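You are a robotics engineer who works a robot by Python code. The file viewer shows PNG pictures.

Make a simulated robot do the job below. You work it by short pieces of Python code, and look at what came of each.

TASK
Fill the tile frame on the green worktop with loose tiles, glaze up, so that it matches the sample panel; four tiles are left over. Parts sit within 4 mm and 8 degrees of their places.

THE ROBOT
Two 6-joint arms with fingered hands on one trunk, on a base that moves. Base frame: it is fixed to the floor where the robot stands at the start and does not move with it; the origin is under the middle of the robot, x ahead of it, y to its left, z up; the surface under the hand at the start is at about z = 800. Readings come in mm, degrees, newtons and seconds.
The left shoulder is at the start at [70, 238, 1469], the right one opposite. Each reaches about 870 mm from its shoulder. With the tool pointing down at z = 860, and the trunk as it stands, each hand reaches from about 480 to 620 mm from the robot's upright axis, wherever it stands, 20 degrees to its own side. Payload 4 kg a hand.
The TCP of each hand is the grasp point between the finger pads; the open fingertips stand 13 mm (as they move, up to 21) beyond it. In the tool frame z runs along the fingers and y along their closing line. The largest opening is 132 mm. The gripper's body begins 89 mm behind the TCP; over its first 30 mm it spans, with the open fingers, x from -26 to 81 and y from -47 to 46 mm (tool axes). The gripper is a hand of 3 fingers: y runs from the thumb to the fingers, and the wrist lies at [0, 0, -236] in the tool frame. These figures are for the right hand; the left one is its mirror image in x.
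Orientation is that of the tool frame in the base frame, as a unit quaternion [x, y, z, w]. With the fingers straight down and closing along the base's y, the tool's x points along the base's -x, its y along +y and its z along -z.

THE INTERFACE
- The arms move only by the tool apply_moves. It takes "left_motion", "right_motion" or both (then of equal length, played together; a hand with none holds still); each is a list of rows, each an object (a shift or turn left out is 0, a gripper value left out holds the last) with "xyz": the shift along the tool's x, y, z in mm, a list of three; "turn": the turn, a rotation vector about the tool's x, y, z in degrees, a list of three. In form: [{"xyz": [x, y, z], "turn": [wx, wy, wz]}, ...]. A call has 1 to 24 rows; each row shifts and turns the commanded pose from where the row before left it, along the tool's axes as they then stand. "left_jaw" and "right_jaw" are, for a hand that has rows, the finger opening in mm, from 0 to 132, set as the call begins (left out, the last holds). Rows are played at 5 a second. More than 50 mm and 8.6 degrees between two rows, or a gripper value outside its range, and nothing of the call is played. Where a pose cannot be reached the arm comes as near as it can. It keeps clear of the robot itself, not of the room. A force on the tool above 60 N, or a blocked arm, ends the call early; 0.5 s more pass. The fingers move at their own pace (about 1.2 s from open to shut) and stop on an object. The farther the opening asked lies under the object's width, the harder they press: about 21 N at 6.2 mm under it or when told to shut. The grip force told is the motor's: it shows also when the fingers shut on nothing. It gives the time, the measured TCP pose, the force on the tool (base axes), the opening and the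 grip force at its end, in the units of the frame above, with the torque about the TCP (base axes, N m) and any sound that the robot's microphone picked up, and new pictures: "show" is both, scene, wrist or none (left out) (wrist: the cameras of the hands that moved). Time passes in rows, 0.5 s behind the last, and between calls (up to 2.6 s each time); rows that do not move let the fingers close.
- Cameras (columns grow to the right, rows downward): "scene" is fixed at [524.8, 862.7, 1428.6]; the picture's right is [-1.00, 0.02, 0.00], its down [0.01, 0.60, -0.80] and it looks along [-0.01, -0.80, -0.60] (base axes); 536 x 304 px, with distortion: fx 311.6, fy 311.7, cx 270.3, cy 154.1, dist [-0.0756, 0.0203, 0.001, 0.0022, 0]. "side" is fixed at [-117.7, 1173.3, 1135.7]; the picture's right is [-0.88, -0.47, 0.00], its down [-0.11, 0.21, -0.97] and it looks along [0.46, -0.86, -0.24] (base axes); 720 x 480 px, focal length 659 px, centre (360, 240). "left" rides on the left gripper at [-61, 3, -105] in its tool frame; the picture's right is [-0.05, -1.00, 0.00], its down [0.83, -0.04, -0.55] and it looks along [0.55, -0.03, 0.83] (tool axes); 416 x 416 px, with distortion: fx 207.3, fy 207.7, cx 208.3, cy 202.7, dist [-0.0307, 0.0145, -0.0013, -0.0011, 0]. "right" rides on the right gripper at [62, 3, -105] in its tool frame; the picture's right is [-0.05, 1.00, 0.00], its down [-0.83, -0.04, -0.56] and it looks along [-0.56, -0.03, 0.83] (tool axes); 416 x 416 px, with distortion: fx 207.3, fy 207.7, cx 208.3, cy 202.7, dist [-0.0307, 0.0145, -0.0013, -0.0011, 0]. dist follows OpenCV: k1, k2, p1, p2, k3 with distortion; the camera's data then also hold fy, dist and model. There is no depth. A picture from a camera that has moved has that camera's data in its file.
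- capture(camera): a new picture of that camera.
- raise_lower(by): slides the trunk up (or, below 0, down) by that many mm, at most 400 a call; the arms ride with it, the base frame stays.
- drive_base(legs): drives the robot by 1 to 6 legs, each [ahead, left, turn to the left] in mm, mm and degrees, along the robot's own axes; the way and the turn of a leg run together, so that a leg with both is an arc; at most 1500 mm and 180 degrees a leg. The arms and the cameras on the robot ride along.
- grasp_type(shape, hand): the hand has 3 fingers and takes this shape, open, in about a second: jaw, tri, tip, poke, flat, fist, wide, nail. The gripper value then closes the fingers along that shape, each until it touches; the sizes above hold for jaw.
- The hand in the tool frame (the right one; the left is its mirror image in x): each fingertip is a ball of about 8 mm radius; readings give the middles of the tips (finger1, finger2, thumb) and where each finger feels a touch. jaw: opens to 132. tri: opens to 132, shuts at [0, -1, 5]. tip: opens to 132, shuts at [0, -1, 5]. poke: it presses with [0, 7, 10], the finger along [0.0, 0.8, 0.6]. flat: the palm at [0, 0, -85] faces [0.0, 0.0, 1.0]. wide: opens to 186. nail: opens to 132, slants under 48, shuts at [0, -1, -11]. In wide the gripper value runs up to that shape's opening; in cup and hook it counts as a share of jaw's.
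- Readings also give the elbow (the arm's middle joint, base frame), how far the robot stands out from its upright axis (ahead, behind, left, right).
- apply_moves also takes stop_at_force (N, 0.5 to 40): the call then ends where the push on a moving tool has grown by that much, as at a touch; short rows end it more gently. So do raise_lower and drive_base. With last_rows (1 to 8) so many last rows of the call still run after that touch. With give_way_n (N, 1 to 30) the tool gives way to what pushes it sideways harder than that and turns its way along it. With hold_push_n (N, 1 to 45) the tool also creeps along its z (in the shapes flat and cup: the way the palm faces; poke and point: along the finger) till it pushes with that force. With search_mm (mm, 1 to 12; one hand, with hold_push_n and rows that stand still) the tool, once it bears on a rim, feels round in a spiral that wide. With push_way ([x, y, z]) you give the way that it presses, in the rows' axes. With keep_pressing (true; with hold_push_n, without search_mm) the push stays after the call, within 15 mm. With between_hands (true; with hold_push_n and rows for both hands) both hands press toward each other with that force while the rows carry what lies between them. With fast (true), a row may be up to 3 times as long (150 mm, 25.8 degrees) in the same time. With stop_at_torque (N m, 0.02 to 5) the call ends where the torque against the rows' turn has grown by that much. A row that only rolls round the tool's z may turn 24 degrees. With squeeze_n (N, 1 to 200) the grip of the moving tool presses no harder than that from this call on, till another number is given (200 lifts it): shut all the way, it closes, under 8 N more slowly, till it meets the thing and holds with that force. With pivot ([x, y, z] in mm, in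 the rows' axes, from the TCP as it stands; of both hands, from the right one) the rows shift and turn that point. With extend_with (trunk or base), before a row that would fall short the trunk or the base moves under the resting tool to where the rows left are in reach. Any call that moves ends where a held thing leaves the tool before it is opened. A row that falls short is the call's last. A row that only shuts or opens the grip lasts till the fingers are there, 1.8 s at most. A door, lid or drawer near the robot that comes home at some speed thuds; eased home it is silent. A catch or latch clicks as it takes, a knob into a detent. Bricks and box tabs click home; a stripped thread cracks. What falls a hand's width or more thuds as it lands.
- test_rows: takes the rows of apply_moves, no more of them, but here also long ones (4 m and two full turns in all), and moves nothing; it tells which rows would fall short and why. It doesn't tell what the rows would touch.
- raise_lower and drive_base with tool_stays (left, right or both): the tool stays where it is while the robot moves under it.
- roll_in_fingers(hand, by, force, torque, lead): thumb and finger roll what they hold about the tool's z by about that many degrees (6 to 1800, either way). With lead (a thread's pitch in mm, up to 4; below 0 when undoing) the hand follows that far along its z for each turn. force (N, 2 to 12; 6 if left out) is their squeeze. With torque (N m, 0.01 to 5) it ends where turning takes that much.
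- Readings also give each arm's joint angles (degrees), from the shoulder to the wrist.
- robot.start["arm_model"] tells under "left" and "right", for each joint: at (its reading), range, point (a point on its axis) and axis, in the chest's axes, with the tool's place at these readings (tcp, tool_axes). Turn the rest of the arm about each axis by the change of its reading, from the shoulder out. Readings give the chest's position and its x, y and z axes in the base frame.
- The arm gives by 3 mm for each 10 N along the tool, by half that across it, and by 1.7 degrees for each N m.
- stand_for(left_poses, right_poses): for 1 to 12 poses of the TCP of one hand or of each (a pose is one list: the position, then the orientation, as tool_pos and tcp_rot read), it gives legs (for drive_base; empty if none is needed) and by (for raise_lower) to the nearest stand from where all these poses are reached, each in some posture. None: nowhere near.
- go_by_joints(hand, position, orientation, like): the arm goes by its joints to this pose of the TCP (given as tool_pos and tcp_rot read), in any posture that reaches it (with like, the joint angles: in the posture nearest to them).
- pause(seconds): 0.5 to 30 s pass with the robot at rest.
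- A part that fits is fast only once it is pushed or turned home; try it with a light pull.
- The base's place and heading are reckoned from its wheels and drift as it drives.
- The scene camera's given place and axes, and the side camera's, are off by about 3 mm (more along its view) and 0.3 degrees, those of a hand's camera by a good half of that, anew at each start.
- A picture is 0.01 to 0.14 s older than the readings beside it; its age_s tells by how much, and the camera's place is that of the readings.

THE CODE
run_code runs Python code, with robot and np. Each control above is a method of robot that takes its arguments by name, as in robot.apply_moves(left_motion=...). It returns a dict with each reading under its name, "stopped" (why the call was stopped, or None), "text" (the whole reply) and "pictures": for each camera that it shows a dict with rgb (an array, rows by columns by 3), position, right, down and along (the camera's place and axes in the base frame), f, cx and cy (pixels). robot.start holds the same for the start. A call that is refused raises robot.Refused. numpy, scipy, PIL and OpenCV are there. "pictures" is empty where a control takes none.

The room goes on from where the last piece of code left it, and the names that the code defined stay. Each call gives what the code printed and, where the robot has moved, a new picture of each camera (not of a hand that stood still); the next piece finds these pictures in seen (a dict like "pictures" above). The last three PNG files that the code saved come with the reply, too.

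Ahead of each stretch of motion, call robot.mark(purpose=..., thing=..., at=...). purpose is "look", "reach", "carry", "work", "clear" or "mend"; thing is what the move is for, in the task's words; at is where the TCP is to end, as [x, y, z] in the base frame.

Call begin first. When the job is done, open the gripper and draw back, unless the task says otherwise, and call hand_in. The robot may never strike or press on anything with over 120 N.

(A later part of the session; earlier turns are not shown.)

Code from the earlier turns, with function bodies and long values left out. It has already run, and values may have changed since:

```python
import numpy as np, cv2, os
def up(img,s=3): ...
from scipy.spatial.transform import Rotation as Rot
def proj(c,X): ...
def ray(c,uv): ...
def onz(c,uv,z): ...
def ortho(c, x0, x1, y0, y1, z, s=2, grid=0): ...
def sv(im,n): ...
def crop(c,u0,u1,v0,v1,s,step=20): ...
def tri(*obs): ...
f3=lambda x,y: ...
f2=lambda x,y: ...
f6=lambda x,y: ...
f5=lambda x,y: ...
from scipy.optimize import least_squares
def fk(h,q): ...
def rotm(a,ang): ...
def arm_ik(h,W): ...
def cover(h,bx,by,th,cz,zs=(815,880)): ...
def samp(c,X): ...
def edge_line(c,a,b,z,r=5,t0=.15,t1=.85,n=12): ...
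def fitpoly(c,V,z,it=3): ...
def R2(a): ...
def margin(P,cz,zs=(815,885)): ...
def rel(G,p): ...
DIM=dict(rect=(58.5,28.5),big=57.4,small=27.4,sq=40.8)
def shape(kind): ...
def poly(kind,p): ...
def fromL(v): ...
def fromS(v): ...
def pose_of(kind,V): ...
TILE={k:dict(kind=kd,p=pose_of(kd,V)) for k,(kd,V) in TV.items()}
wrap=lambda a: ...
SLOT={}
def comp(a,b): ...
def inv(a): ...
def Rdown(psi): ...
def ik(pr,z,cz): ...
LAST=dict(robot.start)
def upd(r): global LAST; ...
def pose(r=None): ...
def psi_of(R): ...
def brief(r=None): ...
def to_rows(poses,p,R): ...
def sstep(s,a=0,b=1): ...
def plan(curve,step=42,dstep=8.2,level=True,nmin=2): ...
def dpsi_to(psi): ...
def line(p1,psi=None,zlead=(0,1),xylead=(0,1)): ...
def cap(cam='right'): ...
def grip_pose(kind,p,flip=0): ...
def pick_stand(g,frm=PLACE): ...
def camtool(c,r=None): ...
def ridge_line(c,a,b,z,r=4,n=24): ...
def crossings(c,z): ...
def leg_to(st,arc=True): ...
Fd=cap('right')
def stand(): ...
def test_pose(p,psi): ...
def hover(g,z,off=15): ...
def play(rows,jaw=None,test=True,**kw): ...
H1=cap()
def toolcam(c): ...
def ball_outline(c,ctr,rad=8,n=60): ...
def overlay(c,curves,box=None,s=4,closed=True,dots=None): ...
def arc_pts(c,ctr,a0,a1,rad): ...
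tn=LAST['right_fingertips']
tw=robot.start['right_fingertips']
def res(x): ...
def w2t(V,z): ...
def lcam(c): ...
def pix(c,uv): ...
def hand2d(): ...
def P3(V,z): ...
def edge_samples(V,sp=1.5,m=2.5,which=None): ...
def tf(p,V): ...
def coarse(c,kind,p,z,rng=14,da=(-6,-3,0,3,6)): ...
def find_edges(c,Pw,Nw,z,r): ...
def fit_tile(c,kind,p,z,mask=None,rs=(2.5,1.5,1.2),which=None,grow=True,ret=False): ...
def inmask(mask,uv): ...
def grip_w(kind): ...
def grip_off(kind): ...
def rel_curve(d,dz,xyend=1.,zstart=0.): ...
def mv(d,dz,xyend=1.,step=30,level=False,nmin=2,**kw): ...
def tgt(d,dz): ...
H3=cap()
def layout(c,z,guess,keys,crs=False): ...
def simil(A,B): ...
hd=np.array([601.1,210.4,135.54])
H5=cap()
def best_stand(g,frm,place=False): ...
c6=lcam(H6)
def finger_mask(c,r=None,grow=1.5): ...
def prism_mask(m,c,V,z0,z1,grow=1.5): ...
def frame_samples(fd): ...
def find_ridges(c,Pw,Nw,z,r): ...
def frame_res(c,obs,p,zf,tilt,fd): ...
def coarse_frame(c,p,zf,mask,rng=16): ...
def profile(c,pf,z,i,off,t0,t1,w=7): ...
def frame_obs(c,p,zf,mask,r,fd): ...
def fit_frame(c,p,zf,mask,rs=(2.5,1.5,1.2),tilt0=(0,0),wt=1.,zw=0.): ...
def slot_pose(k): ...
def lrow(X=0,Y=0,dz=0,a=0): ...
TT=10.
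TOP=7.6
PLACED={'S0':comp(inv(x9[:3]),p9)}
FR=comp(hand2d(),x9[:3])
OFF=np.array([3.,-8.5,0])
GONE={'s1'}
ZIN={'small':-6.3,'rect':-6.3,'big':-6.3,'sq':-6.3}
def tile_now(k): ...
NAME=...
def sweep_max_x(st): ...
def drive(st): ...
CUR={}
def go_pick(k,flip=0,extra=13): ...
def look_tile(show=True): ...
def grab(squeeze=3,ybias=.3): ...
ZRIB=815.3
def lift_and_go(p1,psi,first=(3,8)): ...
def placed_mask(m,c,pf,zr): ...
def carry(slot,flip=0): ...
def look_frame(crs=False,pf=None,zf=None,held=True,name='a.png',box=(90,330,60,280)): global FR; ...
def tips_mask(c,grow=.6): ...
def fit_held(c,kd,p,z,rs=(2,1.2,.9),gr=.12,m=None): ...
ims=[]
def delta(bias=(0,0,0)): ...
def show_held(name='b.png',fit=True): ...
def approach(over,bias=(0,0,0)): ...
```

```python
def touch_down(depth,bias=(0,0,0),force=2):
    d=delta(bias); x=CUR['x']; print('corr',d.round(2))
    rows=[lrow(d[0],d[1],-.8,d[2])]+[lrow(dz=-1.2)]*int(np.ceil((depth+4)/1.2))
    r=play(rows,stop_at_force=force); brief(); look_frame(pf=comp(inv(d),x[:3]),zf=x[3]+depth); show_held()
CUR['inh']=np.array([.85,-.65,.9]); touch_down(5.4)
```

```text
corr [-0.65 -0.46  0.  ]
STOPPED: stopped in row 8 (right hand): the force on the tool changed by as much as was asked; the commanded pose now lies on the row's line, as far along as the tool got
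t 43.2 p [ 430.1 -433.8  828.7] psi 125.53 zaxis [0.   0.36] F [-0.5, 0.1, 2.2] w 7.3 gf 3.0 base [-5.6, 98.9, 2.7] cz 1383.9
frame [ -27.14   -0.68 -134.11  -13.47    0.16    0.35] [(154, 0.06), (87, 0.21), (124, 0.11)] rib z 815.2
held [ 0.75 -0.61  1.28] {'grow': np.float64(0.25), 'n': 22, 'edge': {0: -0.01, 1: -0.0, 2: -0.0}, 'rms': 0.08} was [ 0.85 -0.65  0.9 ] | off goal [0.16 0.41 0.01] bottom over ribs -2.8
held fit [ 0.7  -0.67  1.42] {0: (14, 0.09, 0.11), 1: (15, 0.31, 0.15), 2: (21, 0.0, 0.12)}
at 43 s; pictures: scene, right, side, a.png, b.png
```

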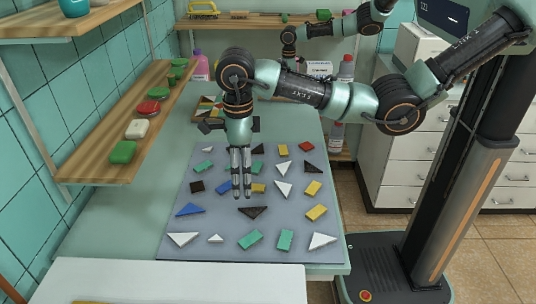

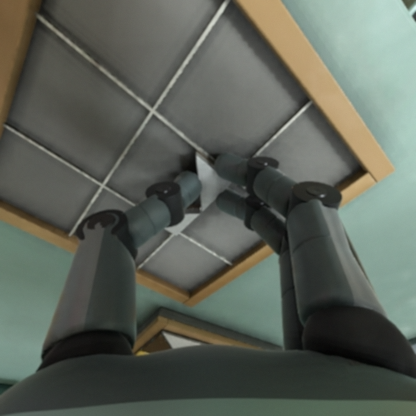

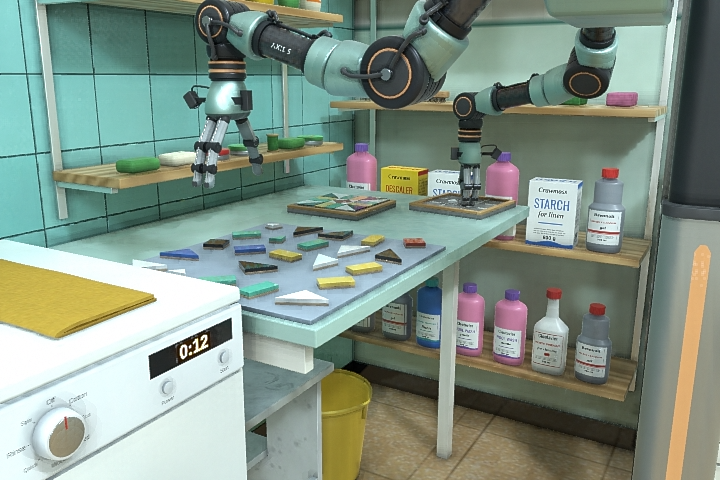

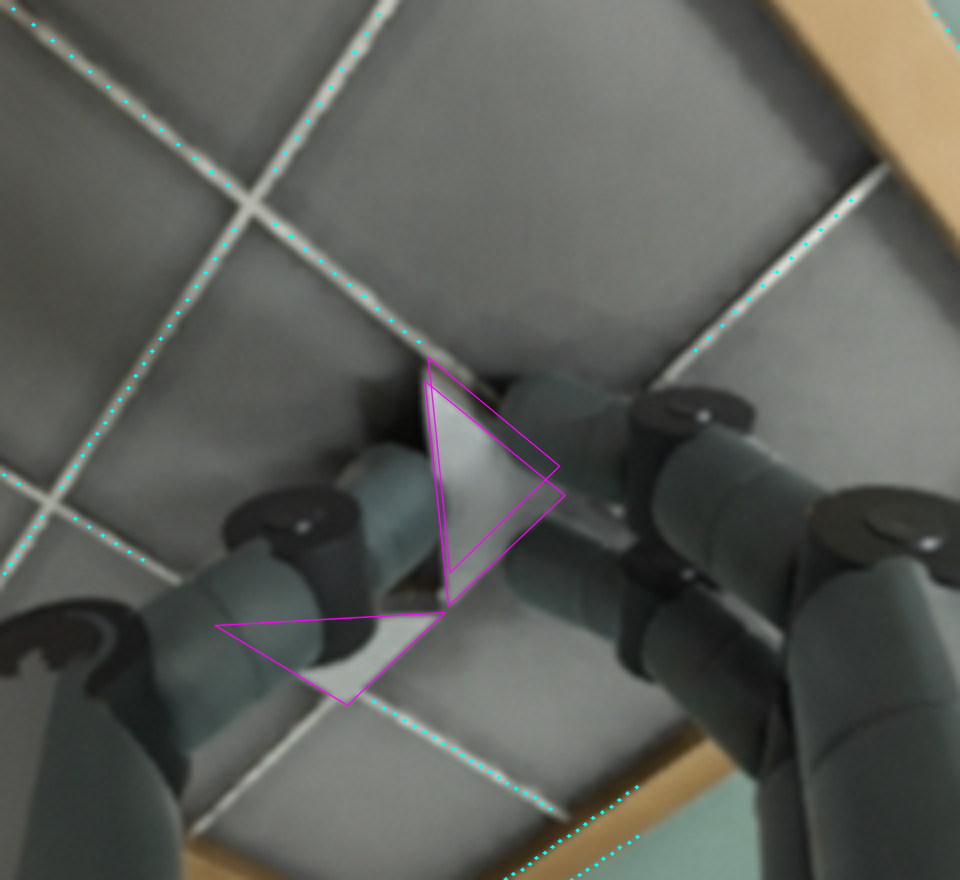

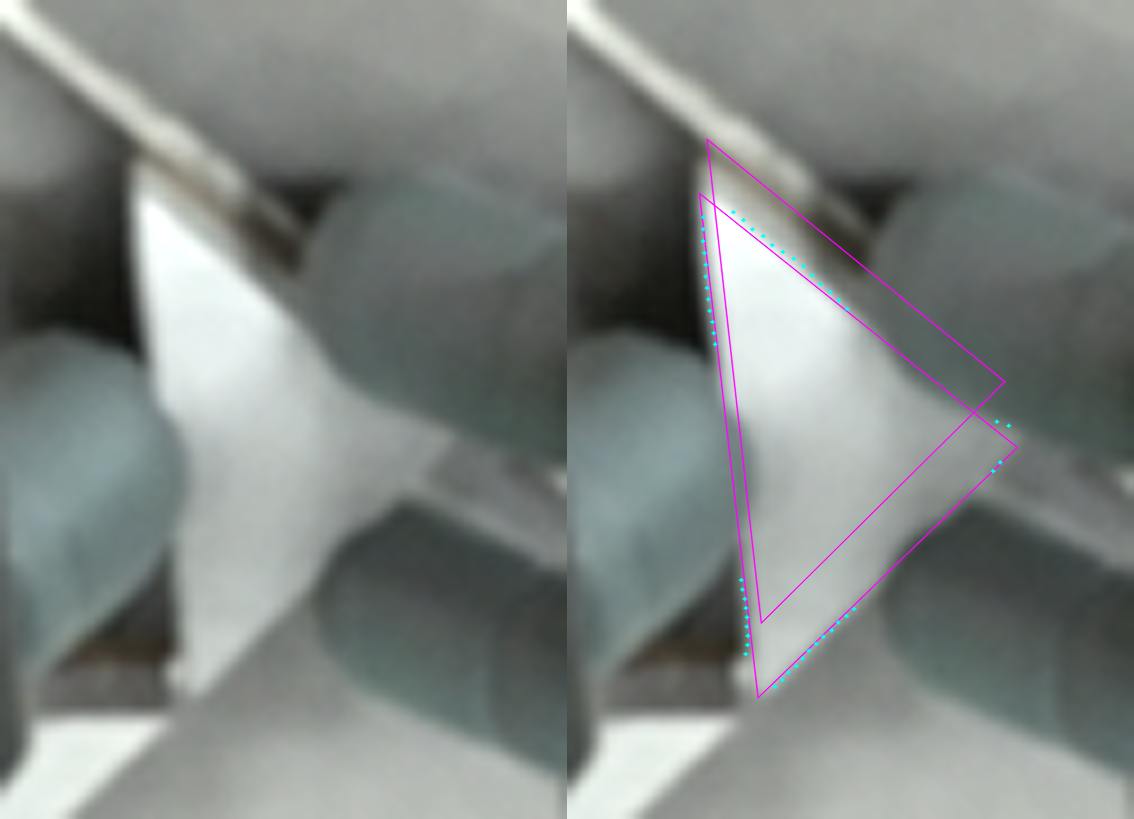

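```python
def check_placed(keys=None,top=None):
    c,x=CUR['c'],CUR['x']; m=finger_mask(c); out={}
    for k in keys or PLACED:
        kd=SLOT[k][0]
        try:
            p,info=fit_tile(c,kd,comp(x[:3],PLACED[k]),x[3]+(top or TOP),mask=m,rs=(1.8,1.2,1)); q=comp(inv(x[:3]),p); out[k]=q
            print(k,q.round(2),'off',np.r_[q[:2]-SLOT[k][1][:2],(q[2]-SLOT[k][1][2]+45)%90-45].round(2),info)
        except Exception as e: print(k,'not seen')
    return out
def release(extra=8,split=True):
    kd,slot=CUR['kd'],CUR['slot']; x=CUR['x']; before=comp(inv(x[:3]),CUR['inh']); PLACED[slot]=before; w=LAST['right_gripper_width']+extra
    robot.mark(purpose='clear',thing=NAME[CUR['k'][0]],at=tgt((0,-12),36))
    if split:
        r=play([lrow()],jaw=w,test=False); brief(); print(r['right_fingertips'])
        look_frame(pf=x[:3],zf=x[3],held=False,name='c.png',box=(130,290,100,260)); print('before',before.round(2)); PLACED.update(check_placed([slot])); x=CUR['x']; CUR['c_rel']=(CUR['c'],x); rows=[]
    else: rows=[lrow()]
    up_=max(36+x[3]+13.8,24)
    rows+=[lrow(dz=3),lrow(dz=10),lrow(dz=(up_-13)*.6,Y=-7),lrow(dz=(up_-13)*.4,Y=-5)]
    r=play(rows,jaw=w); brief()
    look_frame(pf=comp(inv((0,-12,0)),x[:3]),zf=x[3]-up_,held=False); o=check_placed(); PLACED[slot]=o.get(slot,PLACED[slot])
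CUR['inh']=np.array([.72,-.64,1.3]); release()
```

```text
t 44.2 p [ 430.3 -433.7  828.3] psi 125.53 zaxis [0.04 0.25] F [-0.8, 0.9, -0.2] w 13.9 gf 0.1 base [-5.6, 98.9, 2.7] cz 1383.9
[[12.0, 15.9, 5.7], [-11.6, 15.1, 5.4], [-0.9, -17.4, 5.1]]
frame [ -27.18   -0.53 -134.11  -12.94    0.19    0.33] [(146, 0.06), (84, 0.29), (126, 0.11)] rib z 815.4
before [-19.42  19.97 135.41]
S1 [-20.19  18.46 134.83] off [-0.53 -1.21 -0.17] {'grow': np.float64(-0.03), 'n': 41, 'edge': {0: 0.01, 1: -0.01, 2: -0.02}, 'rms': 0.08}
t 45.6 p [ 438.5 -426.7  863.5] psi 125.53 zaxis [-0.07  0.22] F [0.0, -1.0, -0.2] w 13.2 gf 0.0 base [-5.6, 98.9, 2.7] cz 1384.0
frame [ -28.06   10.96 -134.06  -48.78    0.22    0.24] [(161, 0.05), (126, 0.14), (156, 0.12)] rib z 814.7
S0 [18.96 20.34 45.18] off [-0.71  0.68  0.18] {'grow': np.float64(0.0), 'n': 11, 'edge': {1: 0.0, 2: -0.01}, 'rms': 0.1}
S1 [-20.27  18.83 135.06] off [-0.6  -0.83  0.06] {'grow': np.float64(0.34), 'n': 55, 'edge': {0: 0.02, 1: 0.01, 2: -0.0}, 'rms': 0.09}
at 46 s; pictures: scene, right, side, c.png, a.png
```

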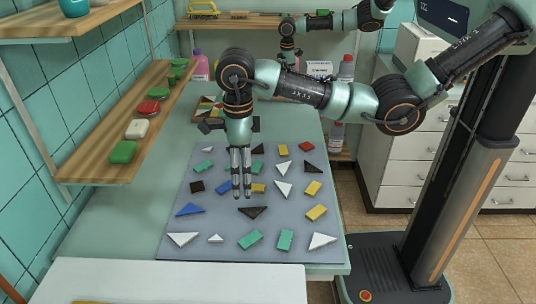

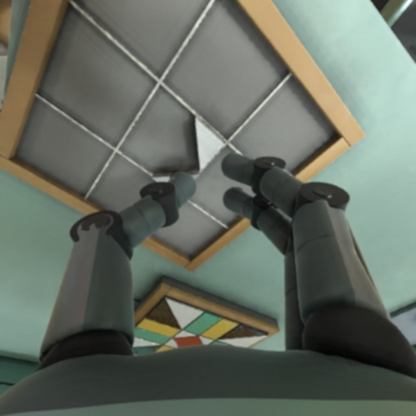

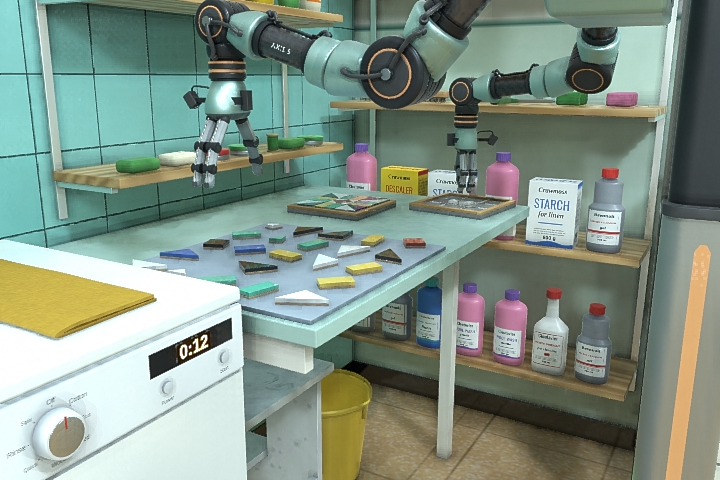

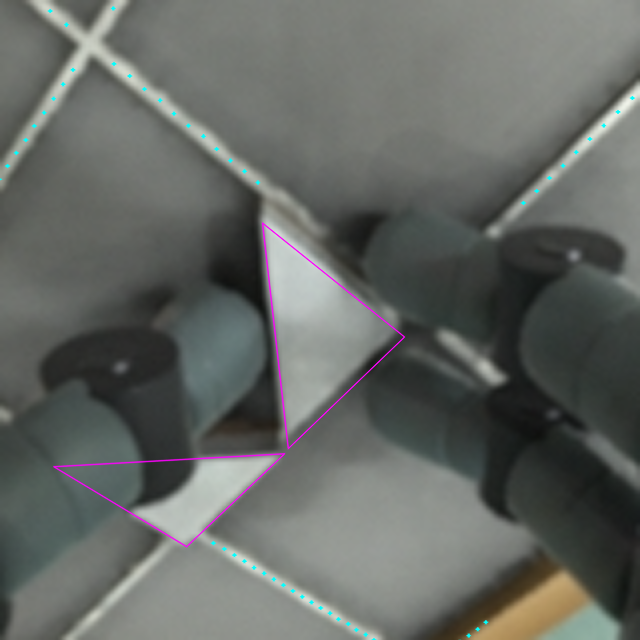

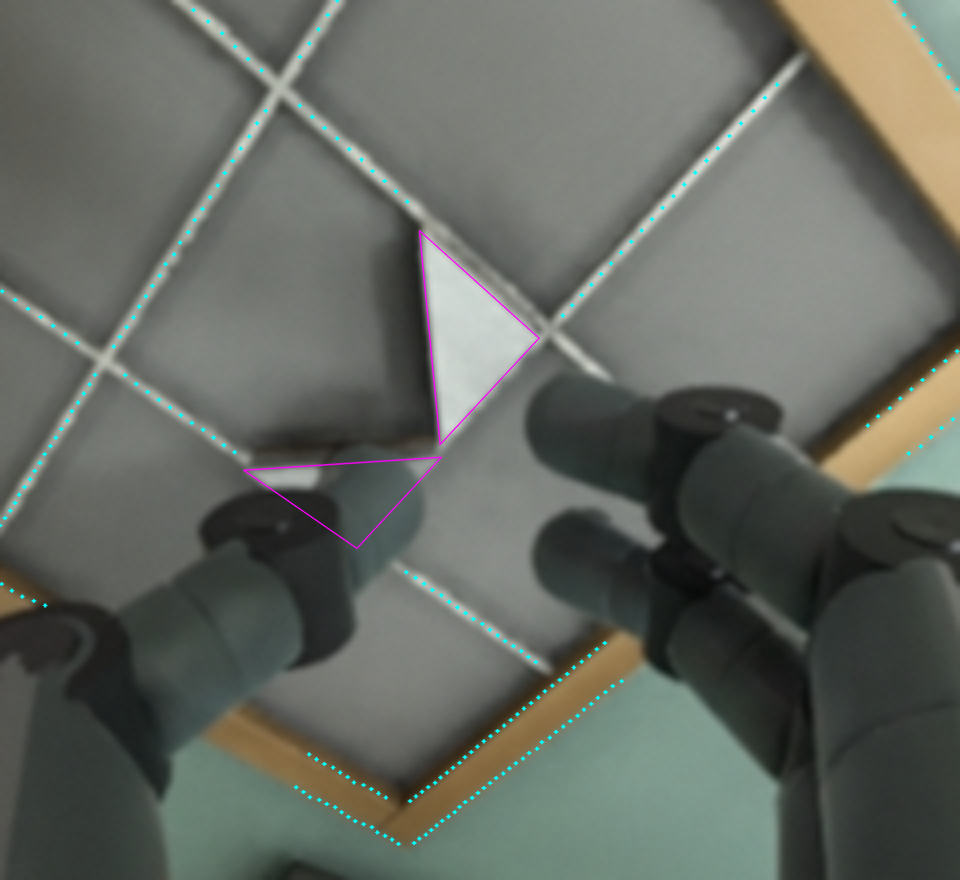

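```python
cr,xr=CUR['c_rel']; ph=np.array([.72,-.64,1.3])
for z in (-6.3,-5.3):
    print(z,fit_tile(cr,'small',ph,z,mask=finger_mask(cr,grow=0))[0].round(2),fit_held(cr,'small',ph,z)[:2])
def en(c):
    c_=dict(c); top=np.percentile(c['rgb'][140:225,180:250],99.5); c_['rgb']=np.clip((c['rgb'].astype(float)/top)**.85*250,0,255).astype(np.uint8); return c_
sv(np.hstack([overlay(en(cr),cv,(180,250,140,225),10) for cv in ([],[proj(cr,P3(poly('small',ph),zz)) for zz in (-6.3,-16.3)])]),'a.png')
co=CUR['c_open']
sv(np.hstack([overlay(en(co),cv,(180,250,140,225),10) for cv in ([],[proj(co,P3(poly('small',CUR['p_open']),zz)) for zz in (-6.3,-16.3)])]),'b.png')
```

```text
-6.3 [0.13 0.57 0.68] (array([0.19776912, 0.76141729, 0.76969068]), {0: (31, -0.0, 0.07), 1: (20, -0.21, 0.1), 2: (46, 0.01, 0.09)})
-5.3 [0.12 1.1  0.62] (array([0.26555708, 1.45957113, 0.82002416]), {0: (31, -0.01, 0.07), 1: (20, -0.48, 0.11), 2: (46, -0.01, 0.09)})
at 46 s; pictures: a.png, b.png
```

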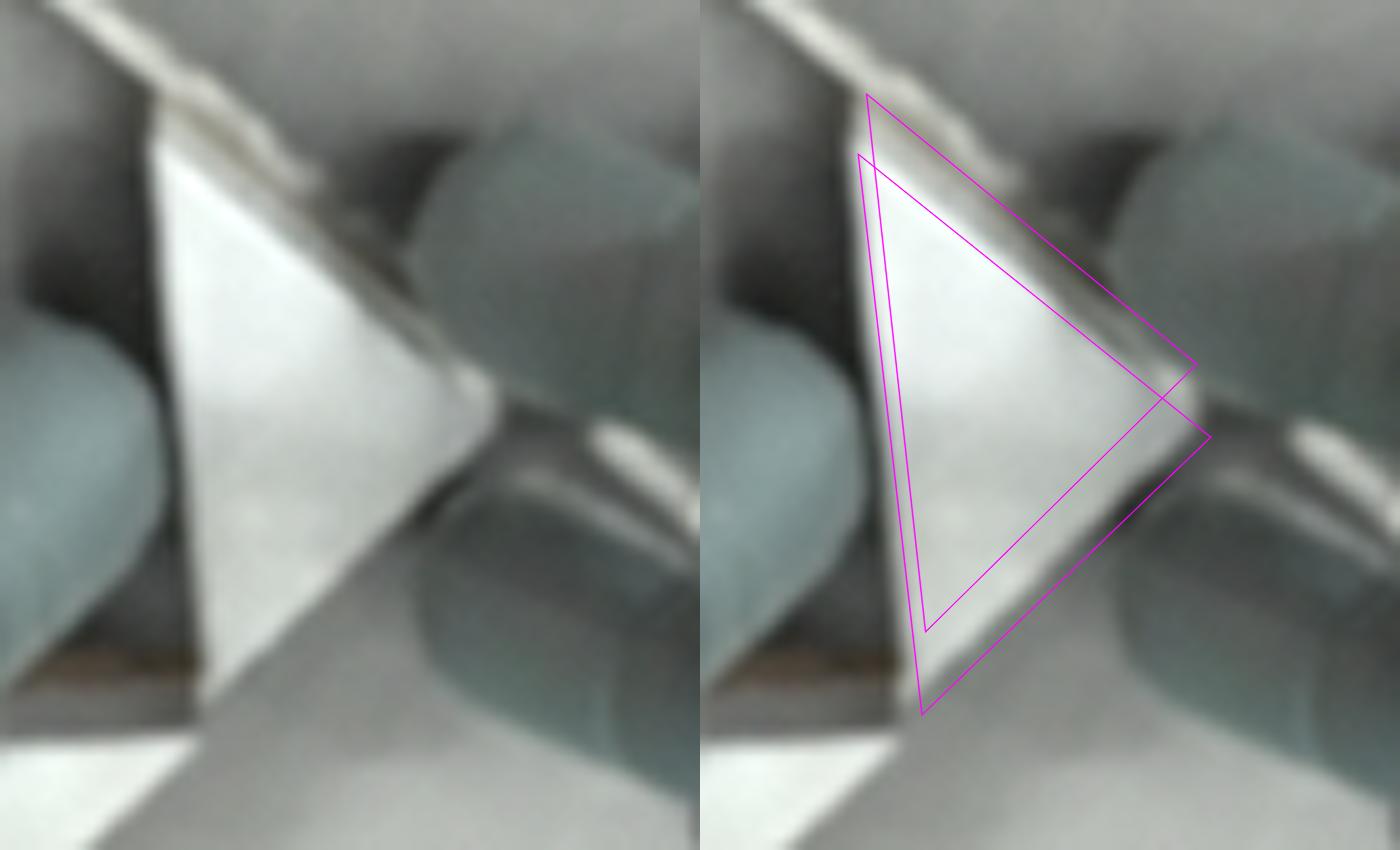

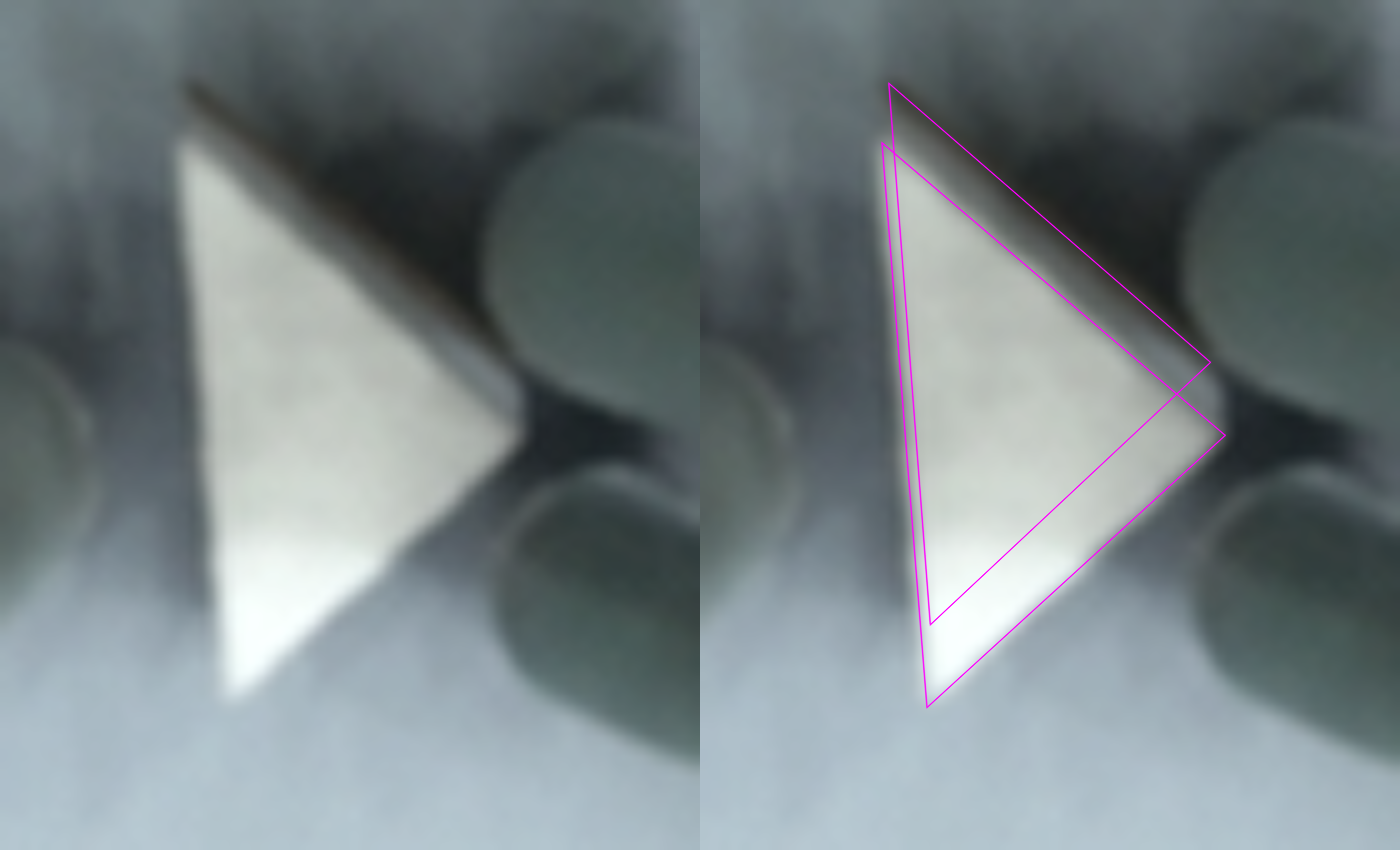

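```python
cd=lcam(Fd); c1=lcam(H1); c3=lcam(H3); c5=lcam(H5); h1=np.array([490.1,287.9,63.65])
def lay(c,h,z,keys,off):
    o={}; m=finger_mask(c,{'right_fingertips':tw if c is cd else tn})
    for k in keys:
        kd=TILE[k]['kind']; p0=comp(inv(h),TILE[k]['p']+off)
        p=coarse(c,kd,p0,z,rng=5); p,info=fit_tile(c,kd,p,z,mask=m); o[k]=p; print(k,p.round(1),(p-p0).round(1),info['grow'],info['n'],info['rms'])
    return o
ks=('s1','w2','y4','y2','s2')
ld=lay(cd,hd,-166.7,ks,np.array([2,-8,-1.3])); print(); l1_=lay(c1,h1,-47.2,ks+('g3',),np.array([3.3,-8.7,-1.3]))
for kk in (('s1','w2','y4'),('s1','w2','y4','y2'),ks):
    s=simil(np.array([l1_[k] for k in kk]),np.array([ld[k] for k in kk])); Dd=106.3+166.7; D1=106.3+47.2
    # true D1/Dd = D1*s/Dd ; Dd-D1 = 119.5
    q=D1*s[0]/Dd; print(kk,s,'D1',119.5*q/(1-q))
def size(c,k,p,z):
    V=poly(TILE[k]['kind'],p); P,N,I=edge_samples(V); d,gq,ok,_=find_edges(c,P,N,z,1.5); e=[np.median(d[(I==i)&ok]) for i in range(4)]
    return round(DIM['rect'][0]+e[0]+e[2],2),round(DIM['rect'][1]+e[1]+e[3],2)
print('g3 in H1',size(c1,'g3',l1_['g3'],-47.2),'y2 in Fd',size(cd,'y2',ld['y2'],-166.7))
sv(crop(c6,365,416,120,215,10,10),'a.png')
```

```text
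s1 [138.6  29.3 -72.9] [-0.4 -0.4  0.2] 0.24 55 0.09
w2 [77.  98.  68.5] [ 0.8 -1.  -0.6] -0.06 89 0.09
y4 [201.6  85.5 175.1] [-0.1 -2.1  1. ] -0.1 57 0.09
y2 [ 14.2  41.9 -55.6] [ 1.1  0.5 -0. ] -0.03 104 0.1
s2 [ 12.8 -83.3  51. ] [-0.8  1.2 -0.8] 0.21 55 0.1

s1 [-5.3  6.1 -1.1] [-0.1  0.1  0.1] 0.17 55 0.08
w2 [-90.9 -31.3 140.3] [-0.3  0.8 -0.7] 0.18 68 0.05
y4 [ -39.3   83.8 -113.2] [1.5 0.2 0.9] 0.04 63 0.02
y2 [ -56.9 -109.5   16.2] [-1.3  0.5 -0.2] 0.01 55 0.1
s2 [  62.1 -150.8  124. ] [-2.2 -2.1  0.3] 0.0 18 0.12
g3 [ 80.3  43.3 -80.1] [2.4 1.1 1.3] -0.05 104 0.1
('s1', 'w2', 'y4') (np.float64(0.9915237443597846), np.float64(-71.67218568070851), array([0.25, 0.17, 0.18])) D1 150.55961522435513
('s1', 'w2', 'y4', 'y2') (np.float64(0.990493775065017), np.float64(-71.70537612581043), array([0.23, 0.18, 0.22, 0.1 ])) D1 150.20663256032802
('s1', 'w2', 'y4', 'y2', 's2') (np.float64(0.9908204206829416), np.float64(-71.5900891509593), array([0.36, 0.08, 0.17, 0.31, 0.27])) D1 150.31847792207887
g3 in H1 (np.float64(58.4), np.float64(28.7)) y2 in Fd (np.float64(58.5), np.float64(28.7))
at 46 s; pictures: a.png
```

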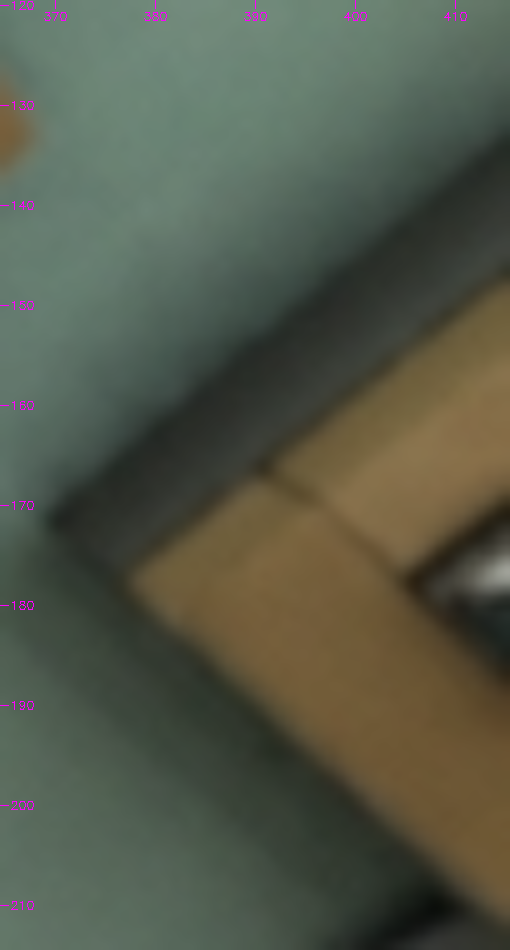

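```python
DIM.update(rect=(57.3,28.0),big=56.6,small=27.3,sq=40.3); ZTILE=818.6; ZIN={k:-3.9 for k in ZIN}
for i in range(4): SLOT[f'S{i}']=('small',np.r_[R2(90*i)@[19.9,19.9],wrap(45+90*i)])
def grab(squeeze=3,ybias=0.):
    k,kd=CUR['k'],CUR['kd']; d=comp(grip_pose(kd,CUR['pl']),(0,ybias,0)); depth=ZIN[kd]-CUR['z']
    w=comp(comp(hand2d(),CUR['pl']),(0,0,-CUR['flip'])); OFF[:2]=w[:2]-TILE[k]['p'][:2]
    fast=depth-3.0; n=int(np.ceil(fast/5)); p0,R0=pose(); cv=rel_curve(d,-fast,.7)
    rows=to_rows([(cv(s)[0],Rot.from_euler('z',cv(s)[1],degrees=True).as_matrix()@R0) for s in np.arange(1,n+1)/n],p0,R0)+[lrow(dz=-1.2)]*10
    r=play(rows,stop_at_force=2); brief(); assert r['stopped'],'no touch'; print('rows',n)
    c=lcam(cap()); p,info=fit_tile(c,kd,comp(inv(d),CUR['pl']),ZIN[kd],mask=finger_mask(c,grow=.5)); print('open',p.round(2),info); CUR.update(c_open=c,p_open=p)
    r=play([lrow(dz=-.3)]+[lrow()]*3,jaw=0,squeeze_n=squeeze,test=False); brief(); print(r['right_fingertips'],r.get('right_touch'),r.get('right_mean force'))
    c=lcam(cap()); p,info,dots=fit_held(c,kd,p,ZIN[kd],rs=(3,1.5,1)); print('shut',p.round(2),info); CUR.update(c_shut=c,inh=p,zin=ZIN[kd])
    sv(overlay(c,[proj(c,P3(poly(kd,p),zz)) for zz in (ZIN[kd],ZIN[kd]-TT)],(130,290,100,260),5,dots=dots),'b.png')
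g=grip_pose('small',tile_now('s4')); print(g,best_stand(g,stand()),comp(g,(0,62,0)))
go_pick('s4')
```

```text
[722.3105835   -2.83351363 117.47222642] [ 50. 140.  24.] [667.30204095 -31.43526614 117.47222642]
stand [ 50. 140.  24.] grip [722.3  -2.8 117.5]
t 49.6 p [733.1   4.2 864.6] psi 117.66 zaxis [0.17 0.28] F [0.4, -0.7, 0.9] w 20.9 gf 0.1 base [46.1, 136.4, 23.1] cz 1384.7
tile [ 5.8  10.9   1.75] expected [-0.1 12.8 -0.2] {'grow': np.float64(0.27), 'n': 53, 'edge': {0: 0.0, 1: -0.03, 2: -0.0}, 'rms': 0.08}
at 50 s; pictures: scene, right, left, side, a.png
```

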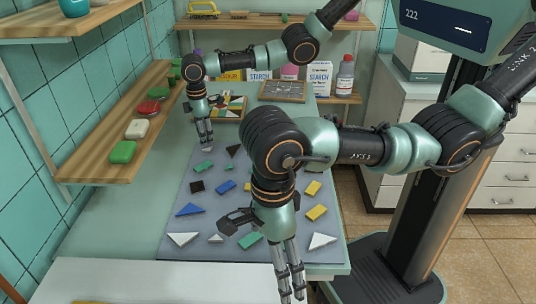

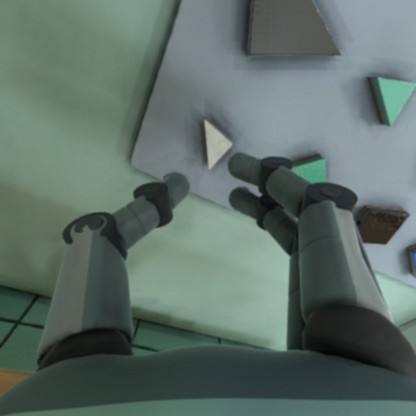

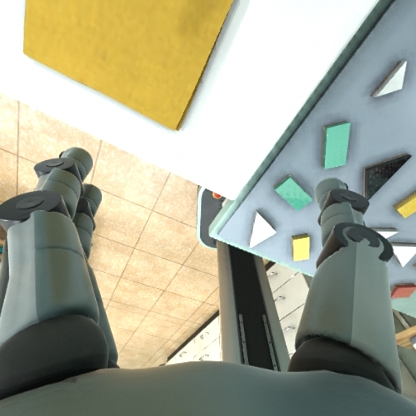

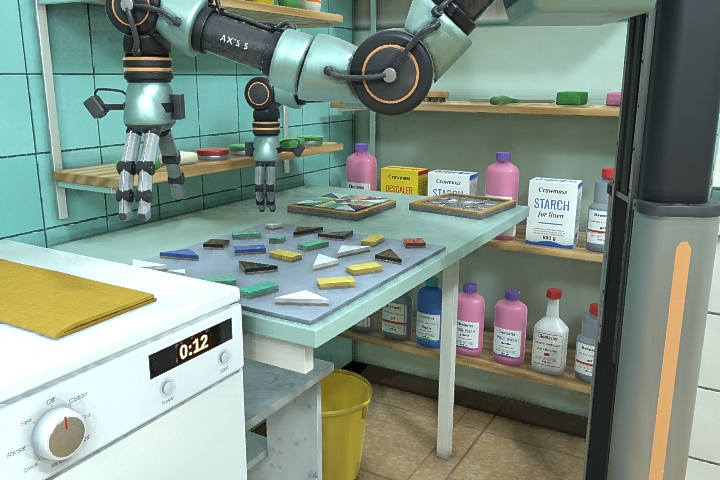

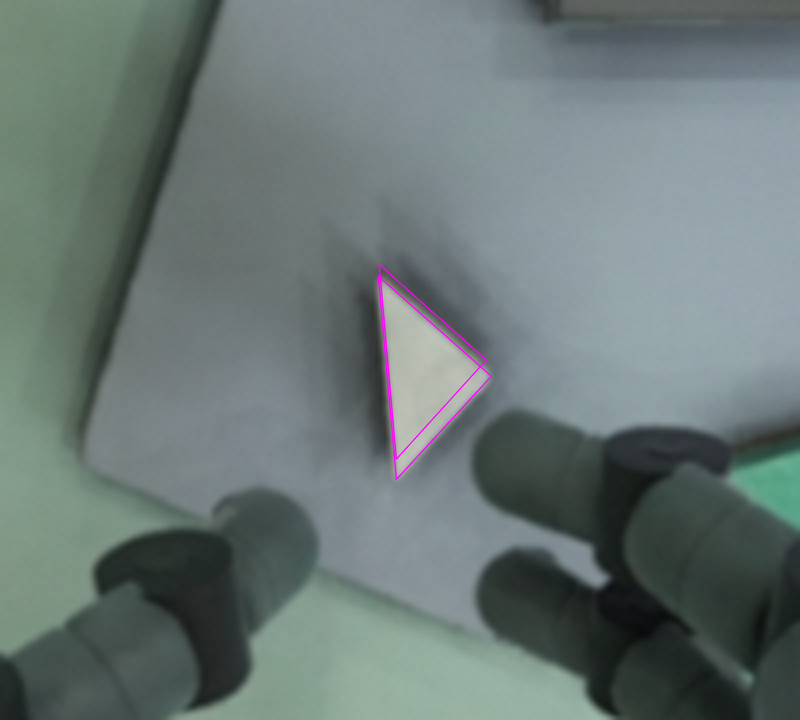

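```python
def path_max_x(rows):
    p,R=pose(); m=0
    for r in rows:
        p=p+R@np.array(r.get('xyz',[0,0,0])); R=R@Rot.from_rotvec(np.radians(r.get('turn',[0,0,0]))).as_matrix(); m=max(m,p[0]+55,(p+R[:,0]*62)[0]+30)
    return m
_play=play
def play(rows,jaw=None,test=True,**kw):
    assert path_max_x(rows)<828,'near the shelf'
    return _play(rows,jaw,test,**kw)
grab(); carry('S3'); show_held()
```

```text
STOPPED: stopped in row 12 (right hand): the force on the tool changed by as much as was asked; the commanded pose now lies on the row's line, as far along as the tool got
t 52.5 p [722.8   2.6 822.7] psi 119.18 zaxis [-0.2  0.3] F [0.5, -0.4, 0.5] w 23.2 gf 0.2 base [46.1, 136.4, 23.1] cz 1384.6
rows 8
open [3.32 1.49 0.06] {'grow': np.float64(0.03), 'n': 52, 'edge': {0: -0.01, 1: 0.01, 2: 0.01}, 'rms': 0.09}
t 53.7 p [720.6   1.6 822.5] psi 119.18 zaxis [-0.06  0.22] F [-0.6, -0.4, 1.3] w 6.2 gf 3.3 base [46.1, 136.4, 23.1] cz 1384.6
[[12.1, 10.8, 6.2], [-11.9, 11.0, 5.7], [0.5, -13.3, 3.8]] [[7.9, 5.8, 6.8], [-7.5, 6.9, 5.9], [-0.2, -8.2, 5.2]] [-0.07, 0.09, 1.88]
shut [0.19 0.24 0.52] {0: (13, -0.04, 0.07), 1: (15, -0.17, 0.41), 2: (24, 0.01, 0.14)}
stand [ 25. 120.   2.] goal [ 462.3 -478.5  -54.1]
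t 58.8 p [ 670.4 -270.   864.4] psi -32.87 zaxis [ 0.37 -0.45] F [0.3, -0.4, 1.1] w 5.9 gf 3.1 base [46.1, 136.4, 23.1] cz 1385.5
[[7.2, 6.1, 6.2], [-7.5, 6.1, 5.5], [0.1, -5.5, 3.8]]
t 60.8 p [ 457.8 -487.6  863.8] psi -53.75 zaxis [-0.   -0.36] F [-0.1, -0.6, -0.7] w 5.8 gf 2.9 base [22.2, 119.4, 2.3] cz 1384.7
coarse shift [ 3. -1.  0.]
frame [-29.22   8.68  45.3  -48.81   0.16   0.37] [(136, 0.05), (123, 0.12), (155, 0.14)] rib z 815.0
held [ 0.25 -0.09  0.12] {'grow': np.float64(-0.07), 'n': 24, 'edge': {0: 0.02, 1: -0.03, 2: -0.03}, 'rms': 0.09} was [0.19 0.24 0.52] | off goal [-5.21 -6.94  0.22] bottom over ribs 34.9
held fit [ 0.38  0.07 -0.04] {0: (13, -0.16, 0.2), 1: (14, -0.49, 0.14), 2: (24, -0.05, 0.13)}
at 61 s; pictures: scene, right, left, side, a.png, b.png
```

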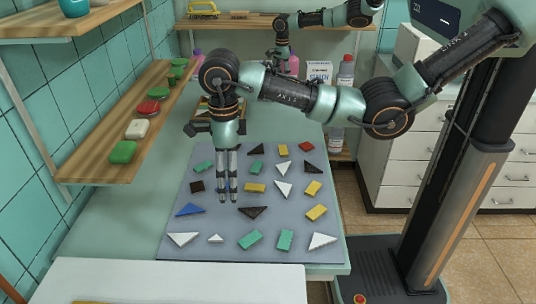

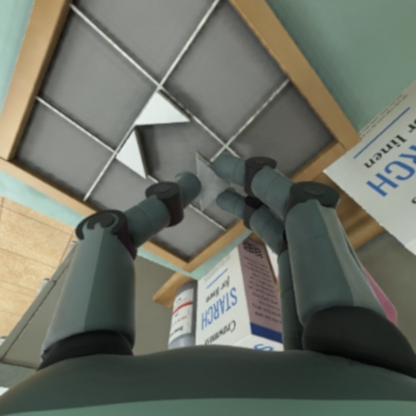

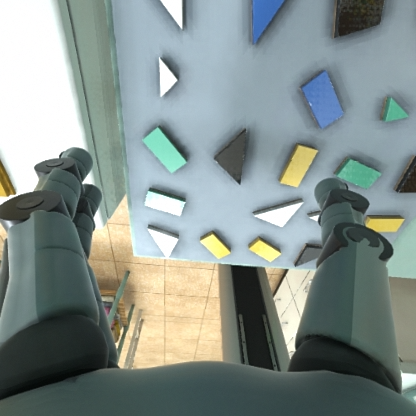

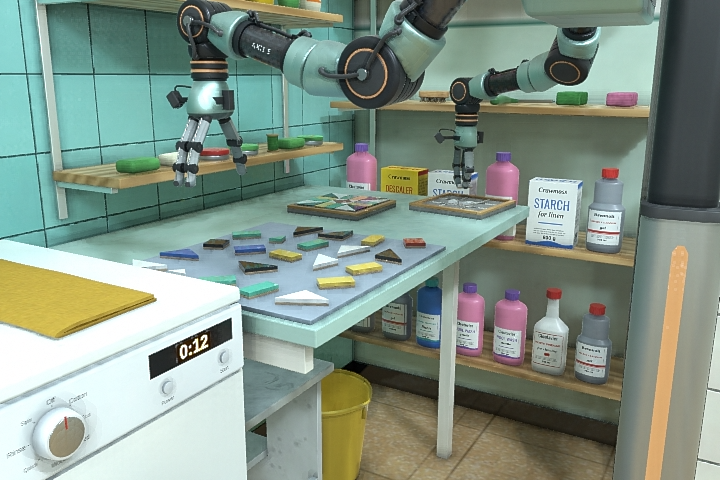

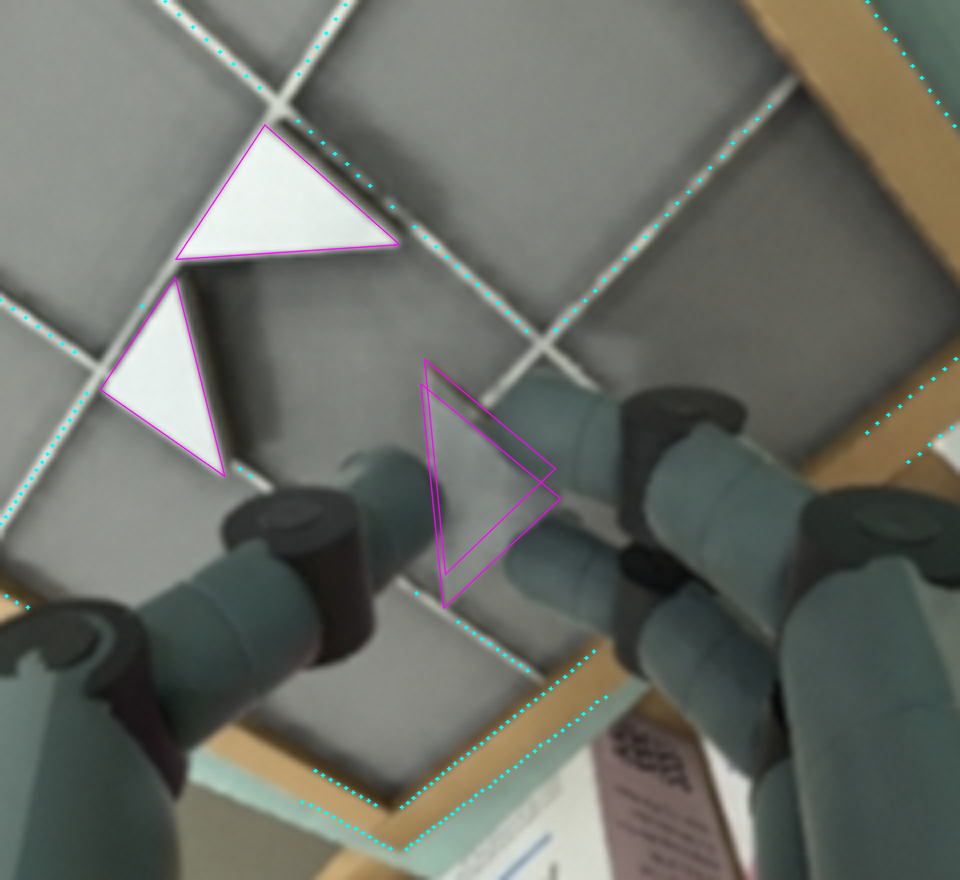

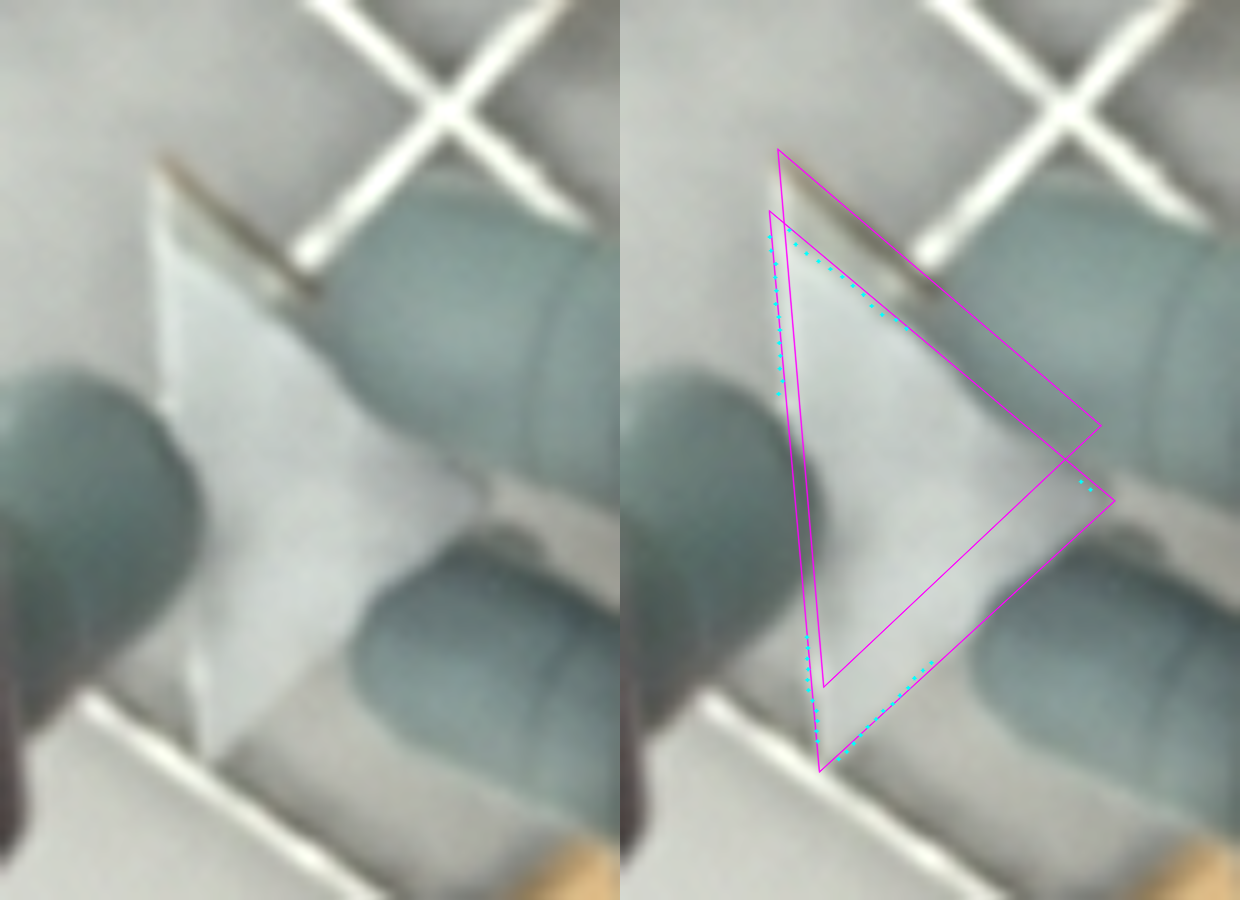

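```python
for t in (6.6,7.6,8.6): check_placed(top=t)
CUR['inh']=np.array([.25,-.1,.2]); approach(3.0)
```

```text
S0 [18.37 20.69 45.32] off [-1.53  0.79  0.32] {'grow': np.float64(0.38), 'n': 53, 'edge': {0: -0.0, 1: -0.0, 2: -0.0}, 'rms': 0.09}
S1 [-21.02  18.48 135.13] off [-1.12 -1.42  0.13] {'grow': np.float64(0.13), 'n': 53, 'edge': {0: 0.0, 1: -0.0, 2: -0.01}, 'rms': 0.01}
S0 [18.64 20.63 45.33] off [-1.26  0.73  0.33] {'grow': np.float64(0.33), 'n': 53, 'edge': {0: -0.0, 1: -0.0, 2: -0.0}, 'rms': 0.09}
S1 [-20.46  18.44 135.12] off [-0.56 -1.46  0.12] {'grow': np.float64(0.07), 'n': 53, 'edge': {0: -0.01, 1: 0.01, 2: -0.01}, 'rms': 0.02}
S0 [18.92 20.59 45.27] off [-0.98  0.69  0.27] {'grow': np.float64(0.27), 'n': 53, 'edge': {0: 0.01, 1: 0.0, 2: 0.01}, 'rms': 0.09}
S1 [-19.92  18.4  135.14] off [-0.02 -1.5   0.14] {'grow': np.float64(0.02), 'n': 53, 'edge': {0: 0.01, 1: 0.0, 2: -0.0}, 'rms': 0.01}
t 61.9 p [ 463.8 -479.   833.7] psi -53.75 zaxis [-0.   -0.36] F [0.0, -0.8, 0.0] w 5.8 gf 2.8 base [22.1, 119.3, 2.3] cz 1385.4
frame [-27.35   0.03  45.27 -17.87   0.18   0.35] [(132, 0.07), (94, 0.12), (123, 0.12)] rib z 815.8
held [ 0.37 -0.29 -0.38] {'grow': np.float64(0.01), 'n': 23, 'edge': {0: -0.02, 1: 0.04, 2: -0.0}, 'rms': 0.08} was [ 0.25 -0.1   0.2 ] | off goal [-0.57  0.2  -0.07] bottom over ribs 4.0
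held fit [ 0.42 -0.13 -0.41] {0: (13, -0.1, 0.09), 1: (15, -0.21, 0.12), 2: (23, -0.0, 0.26)}
at 62 s; pictures: scene, right, side, a.png, b.png
```

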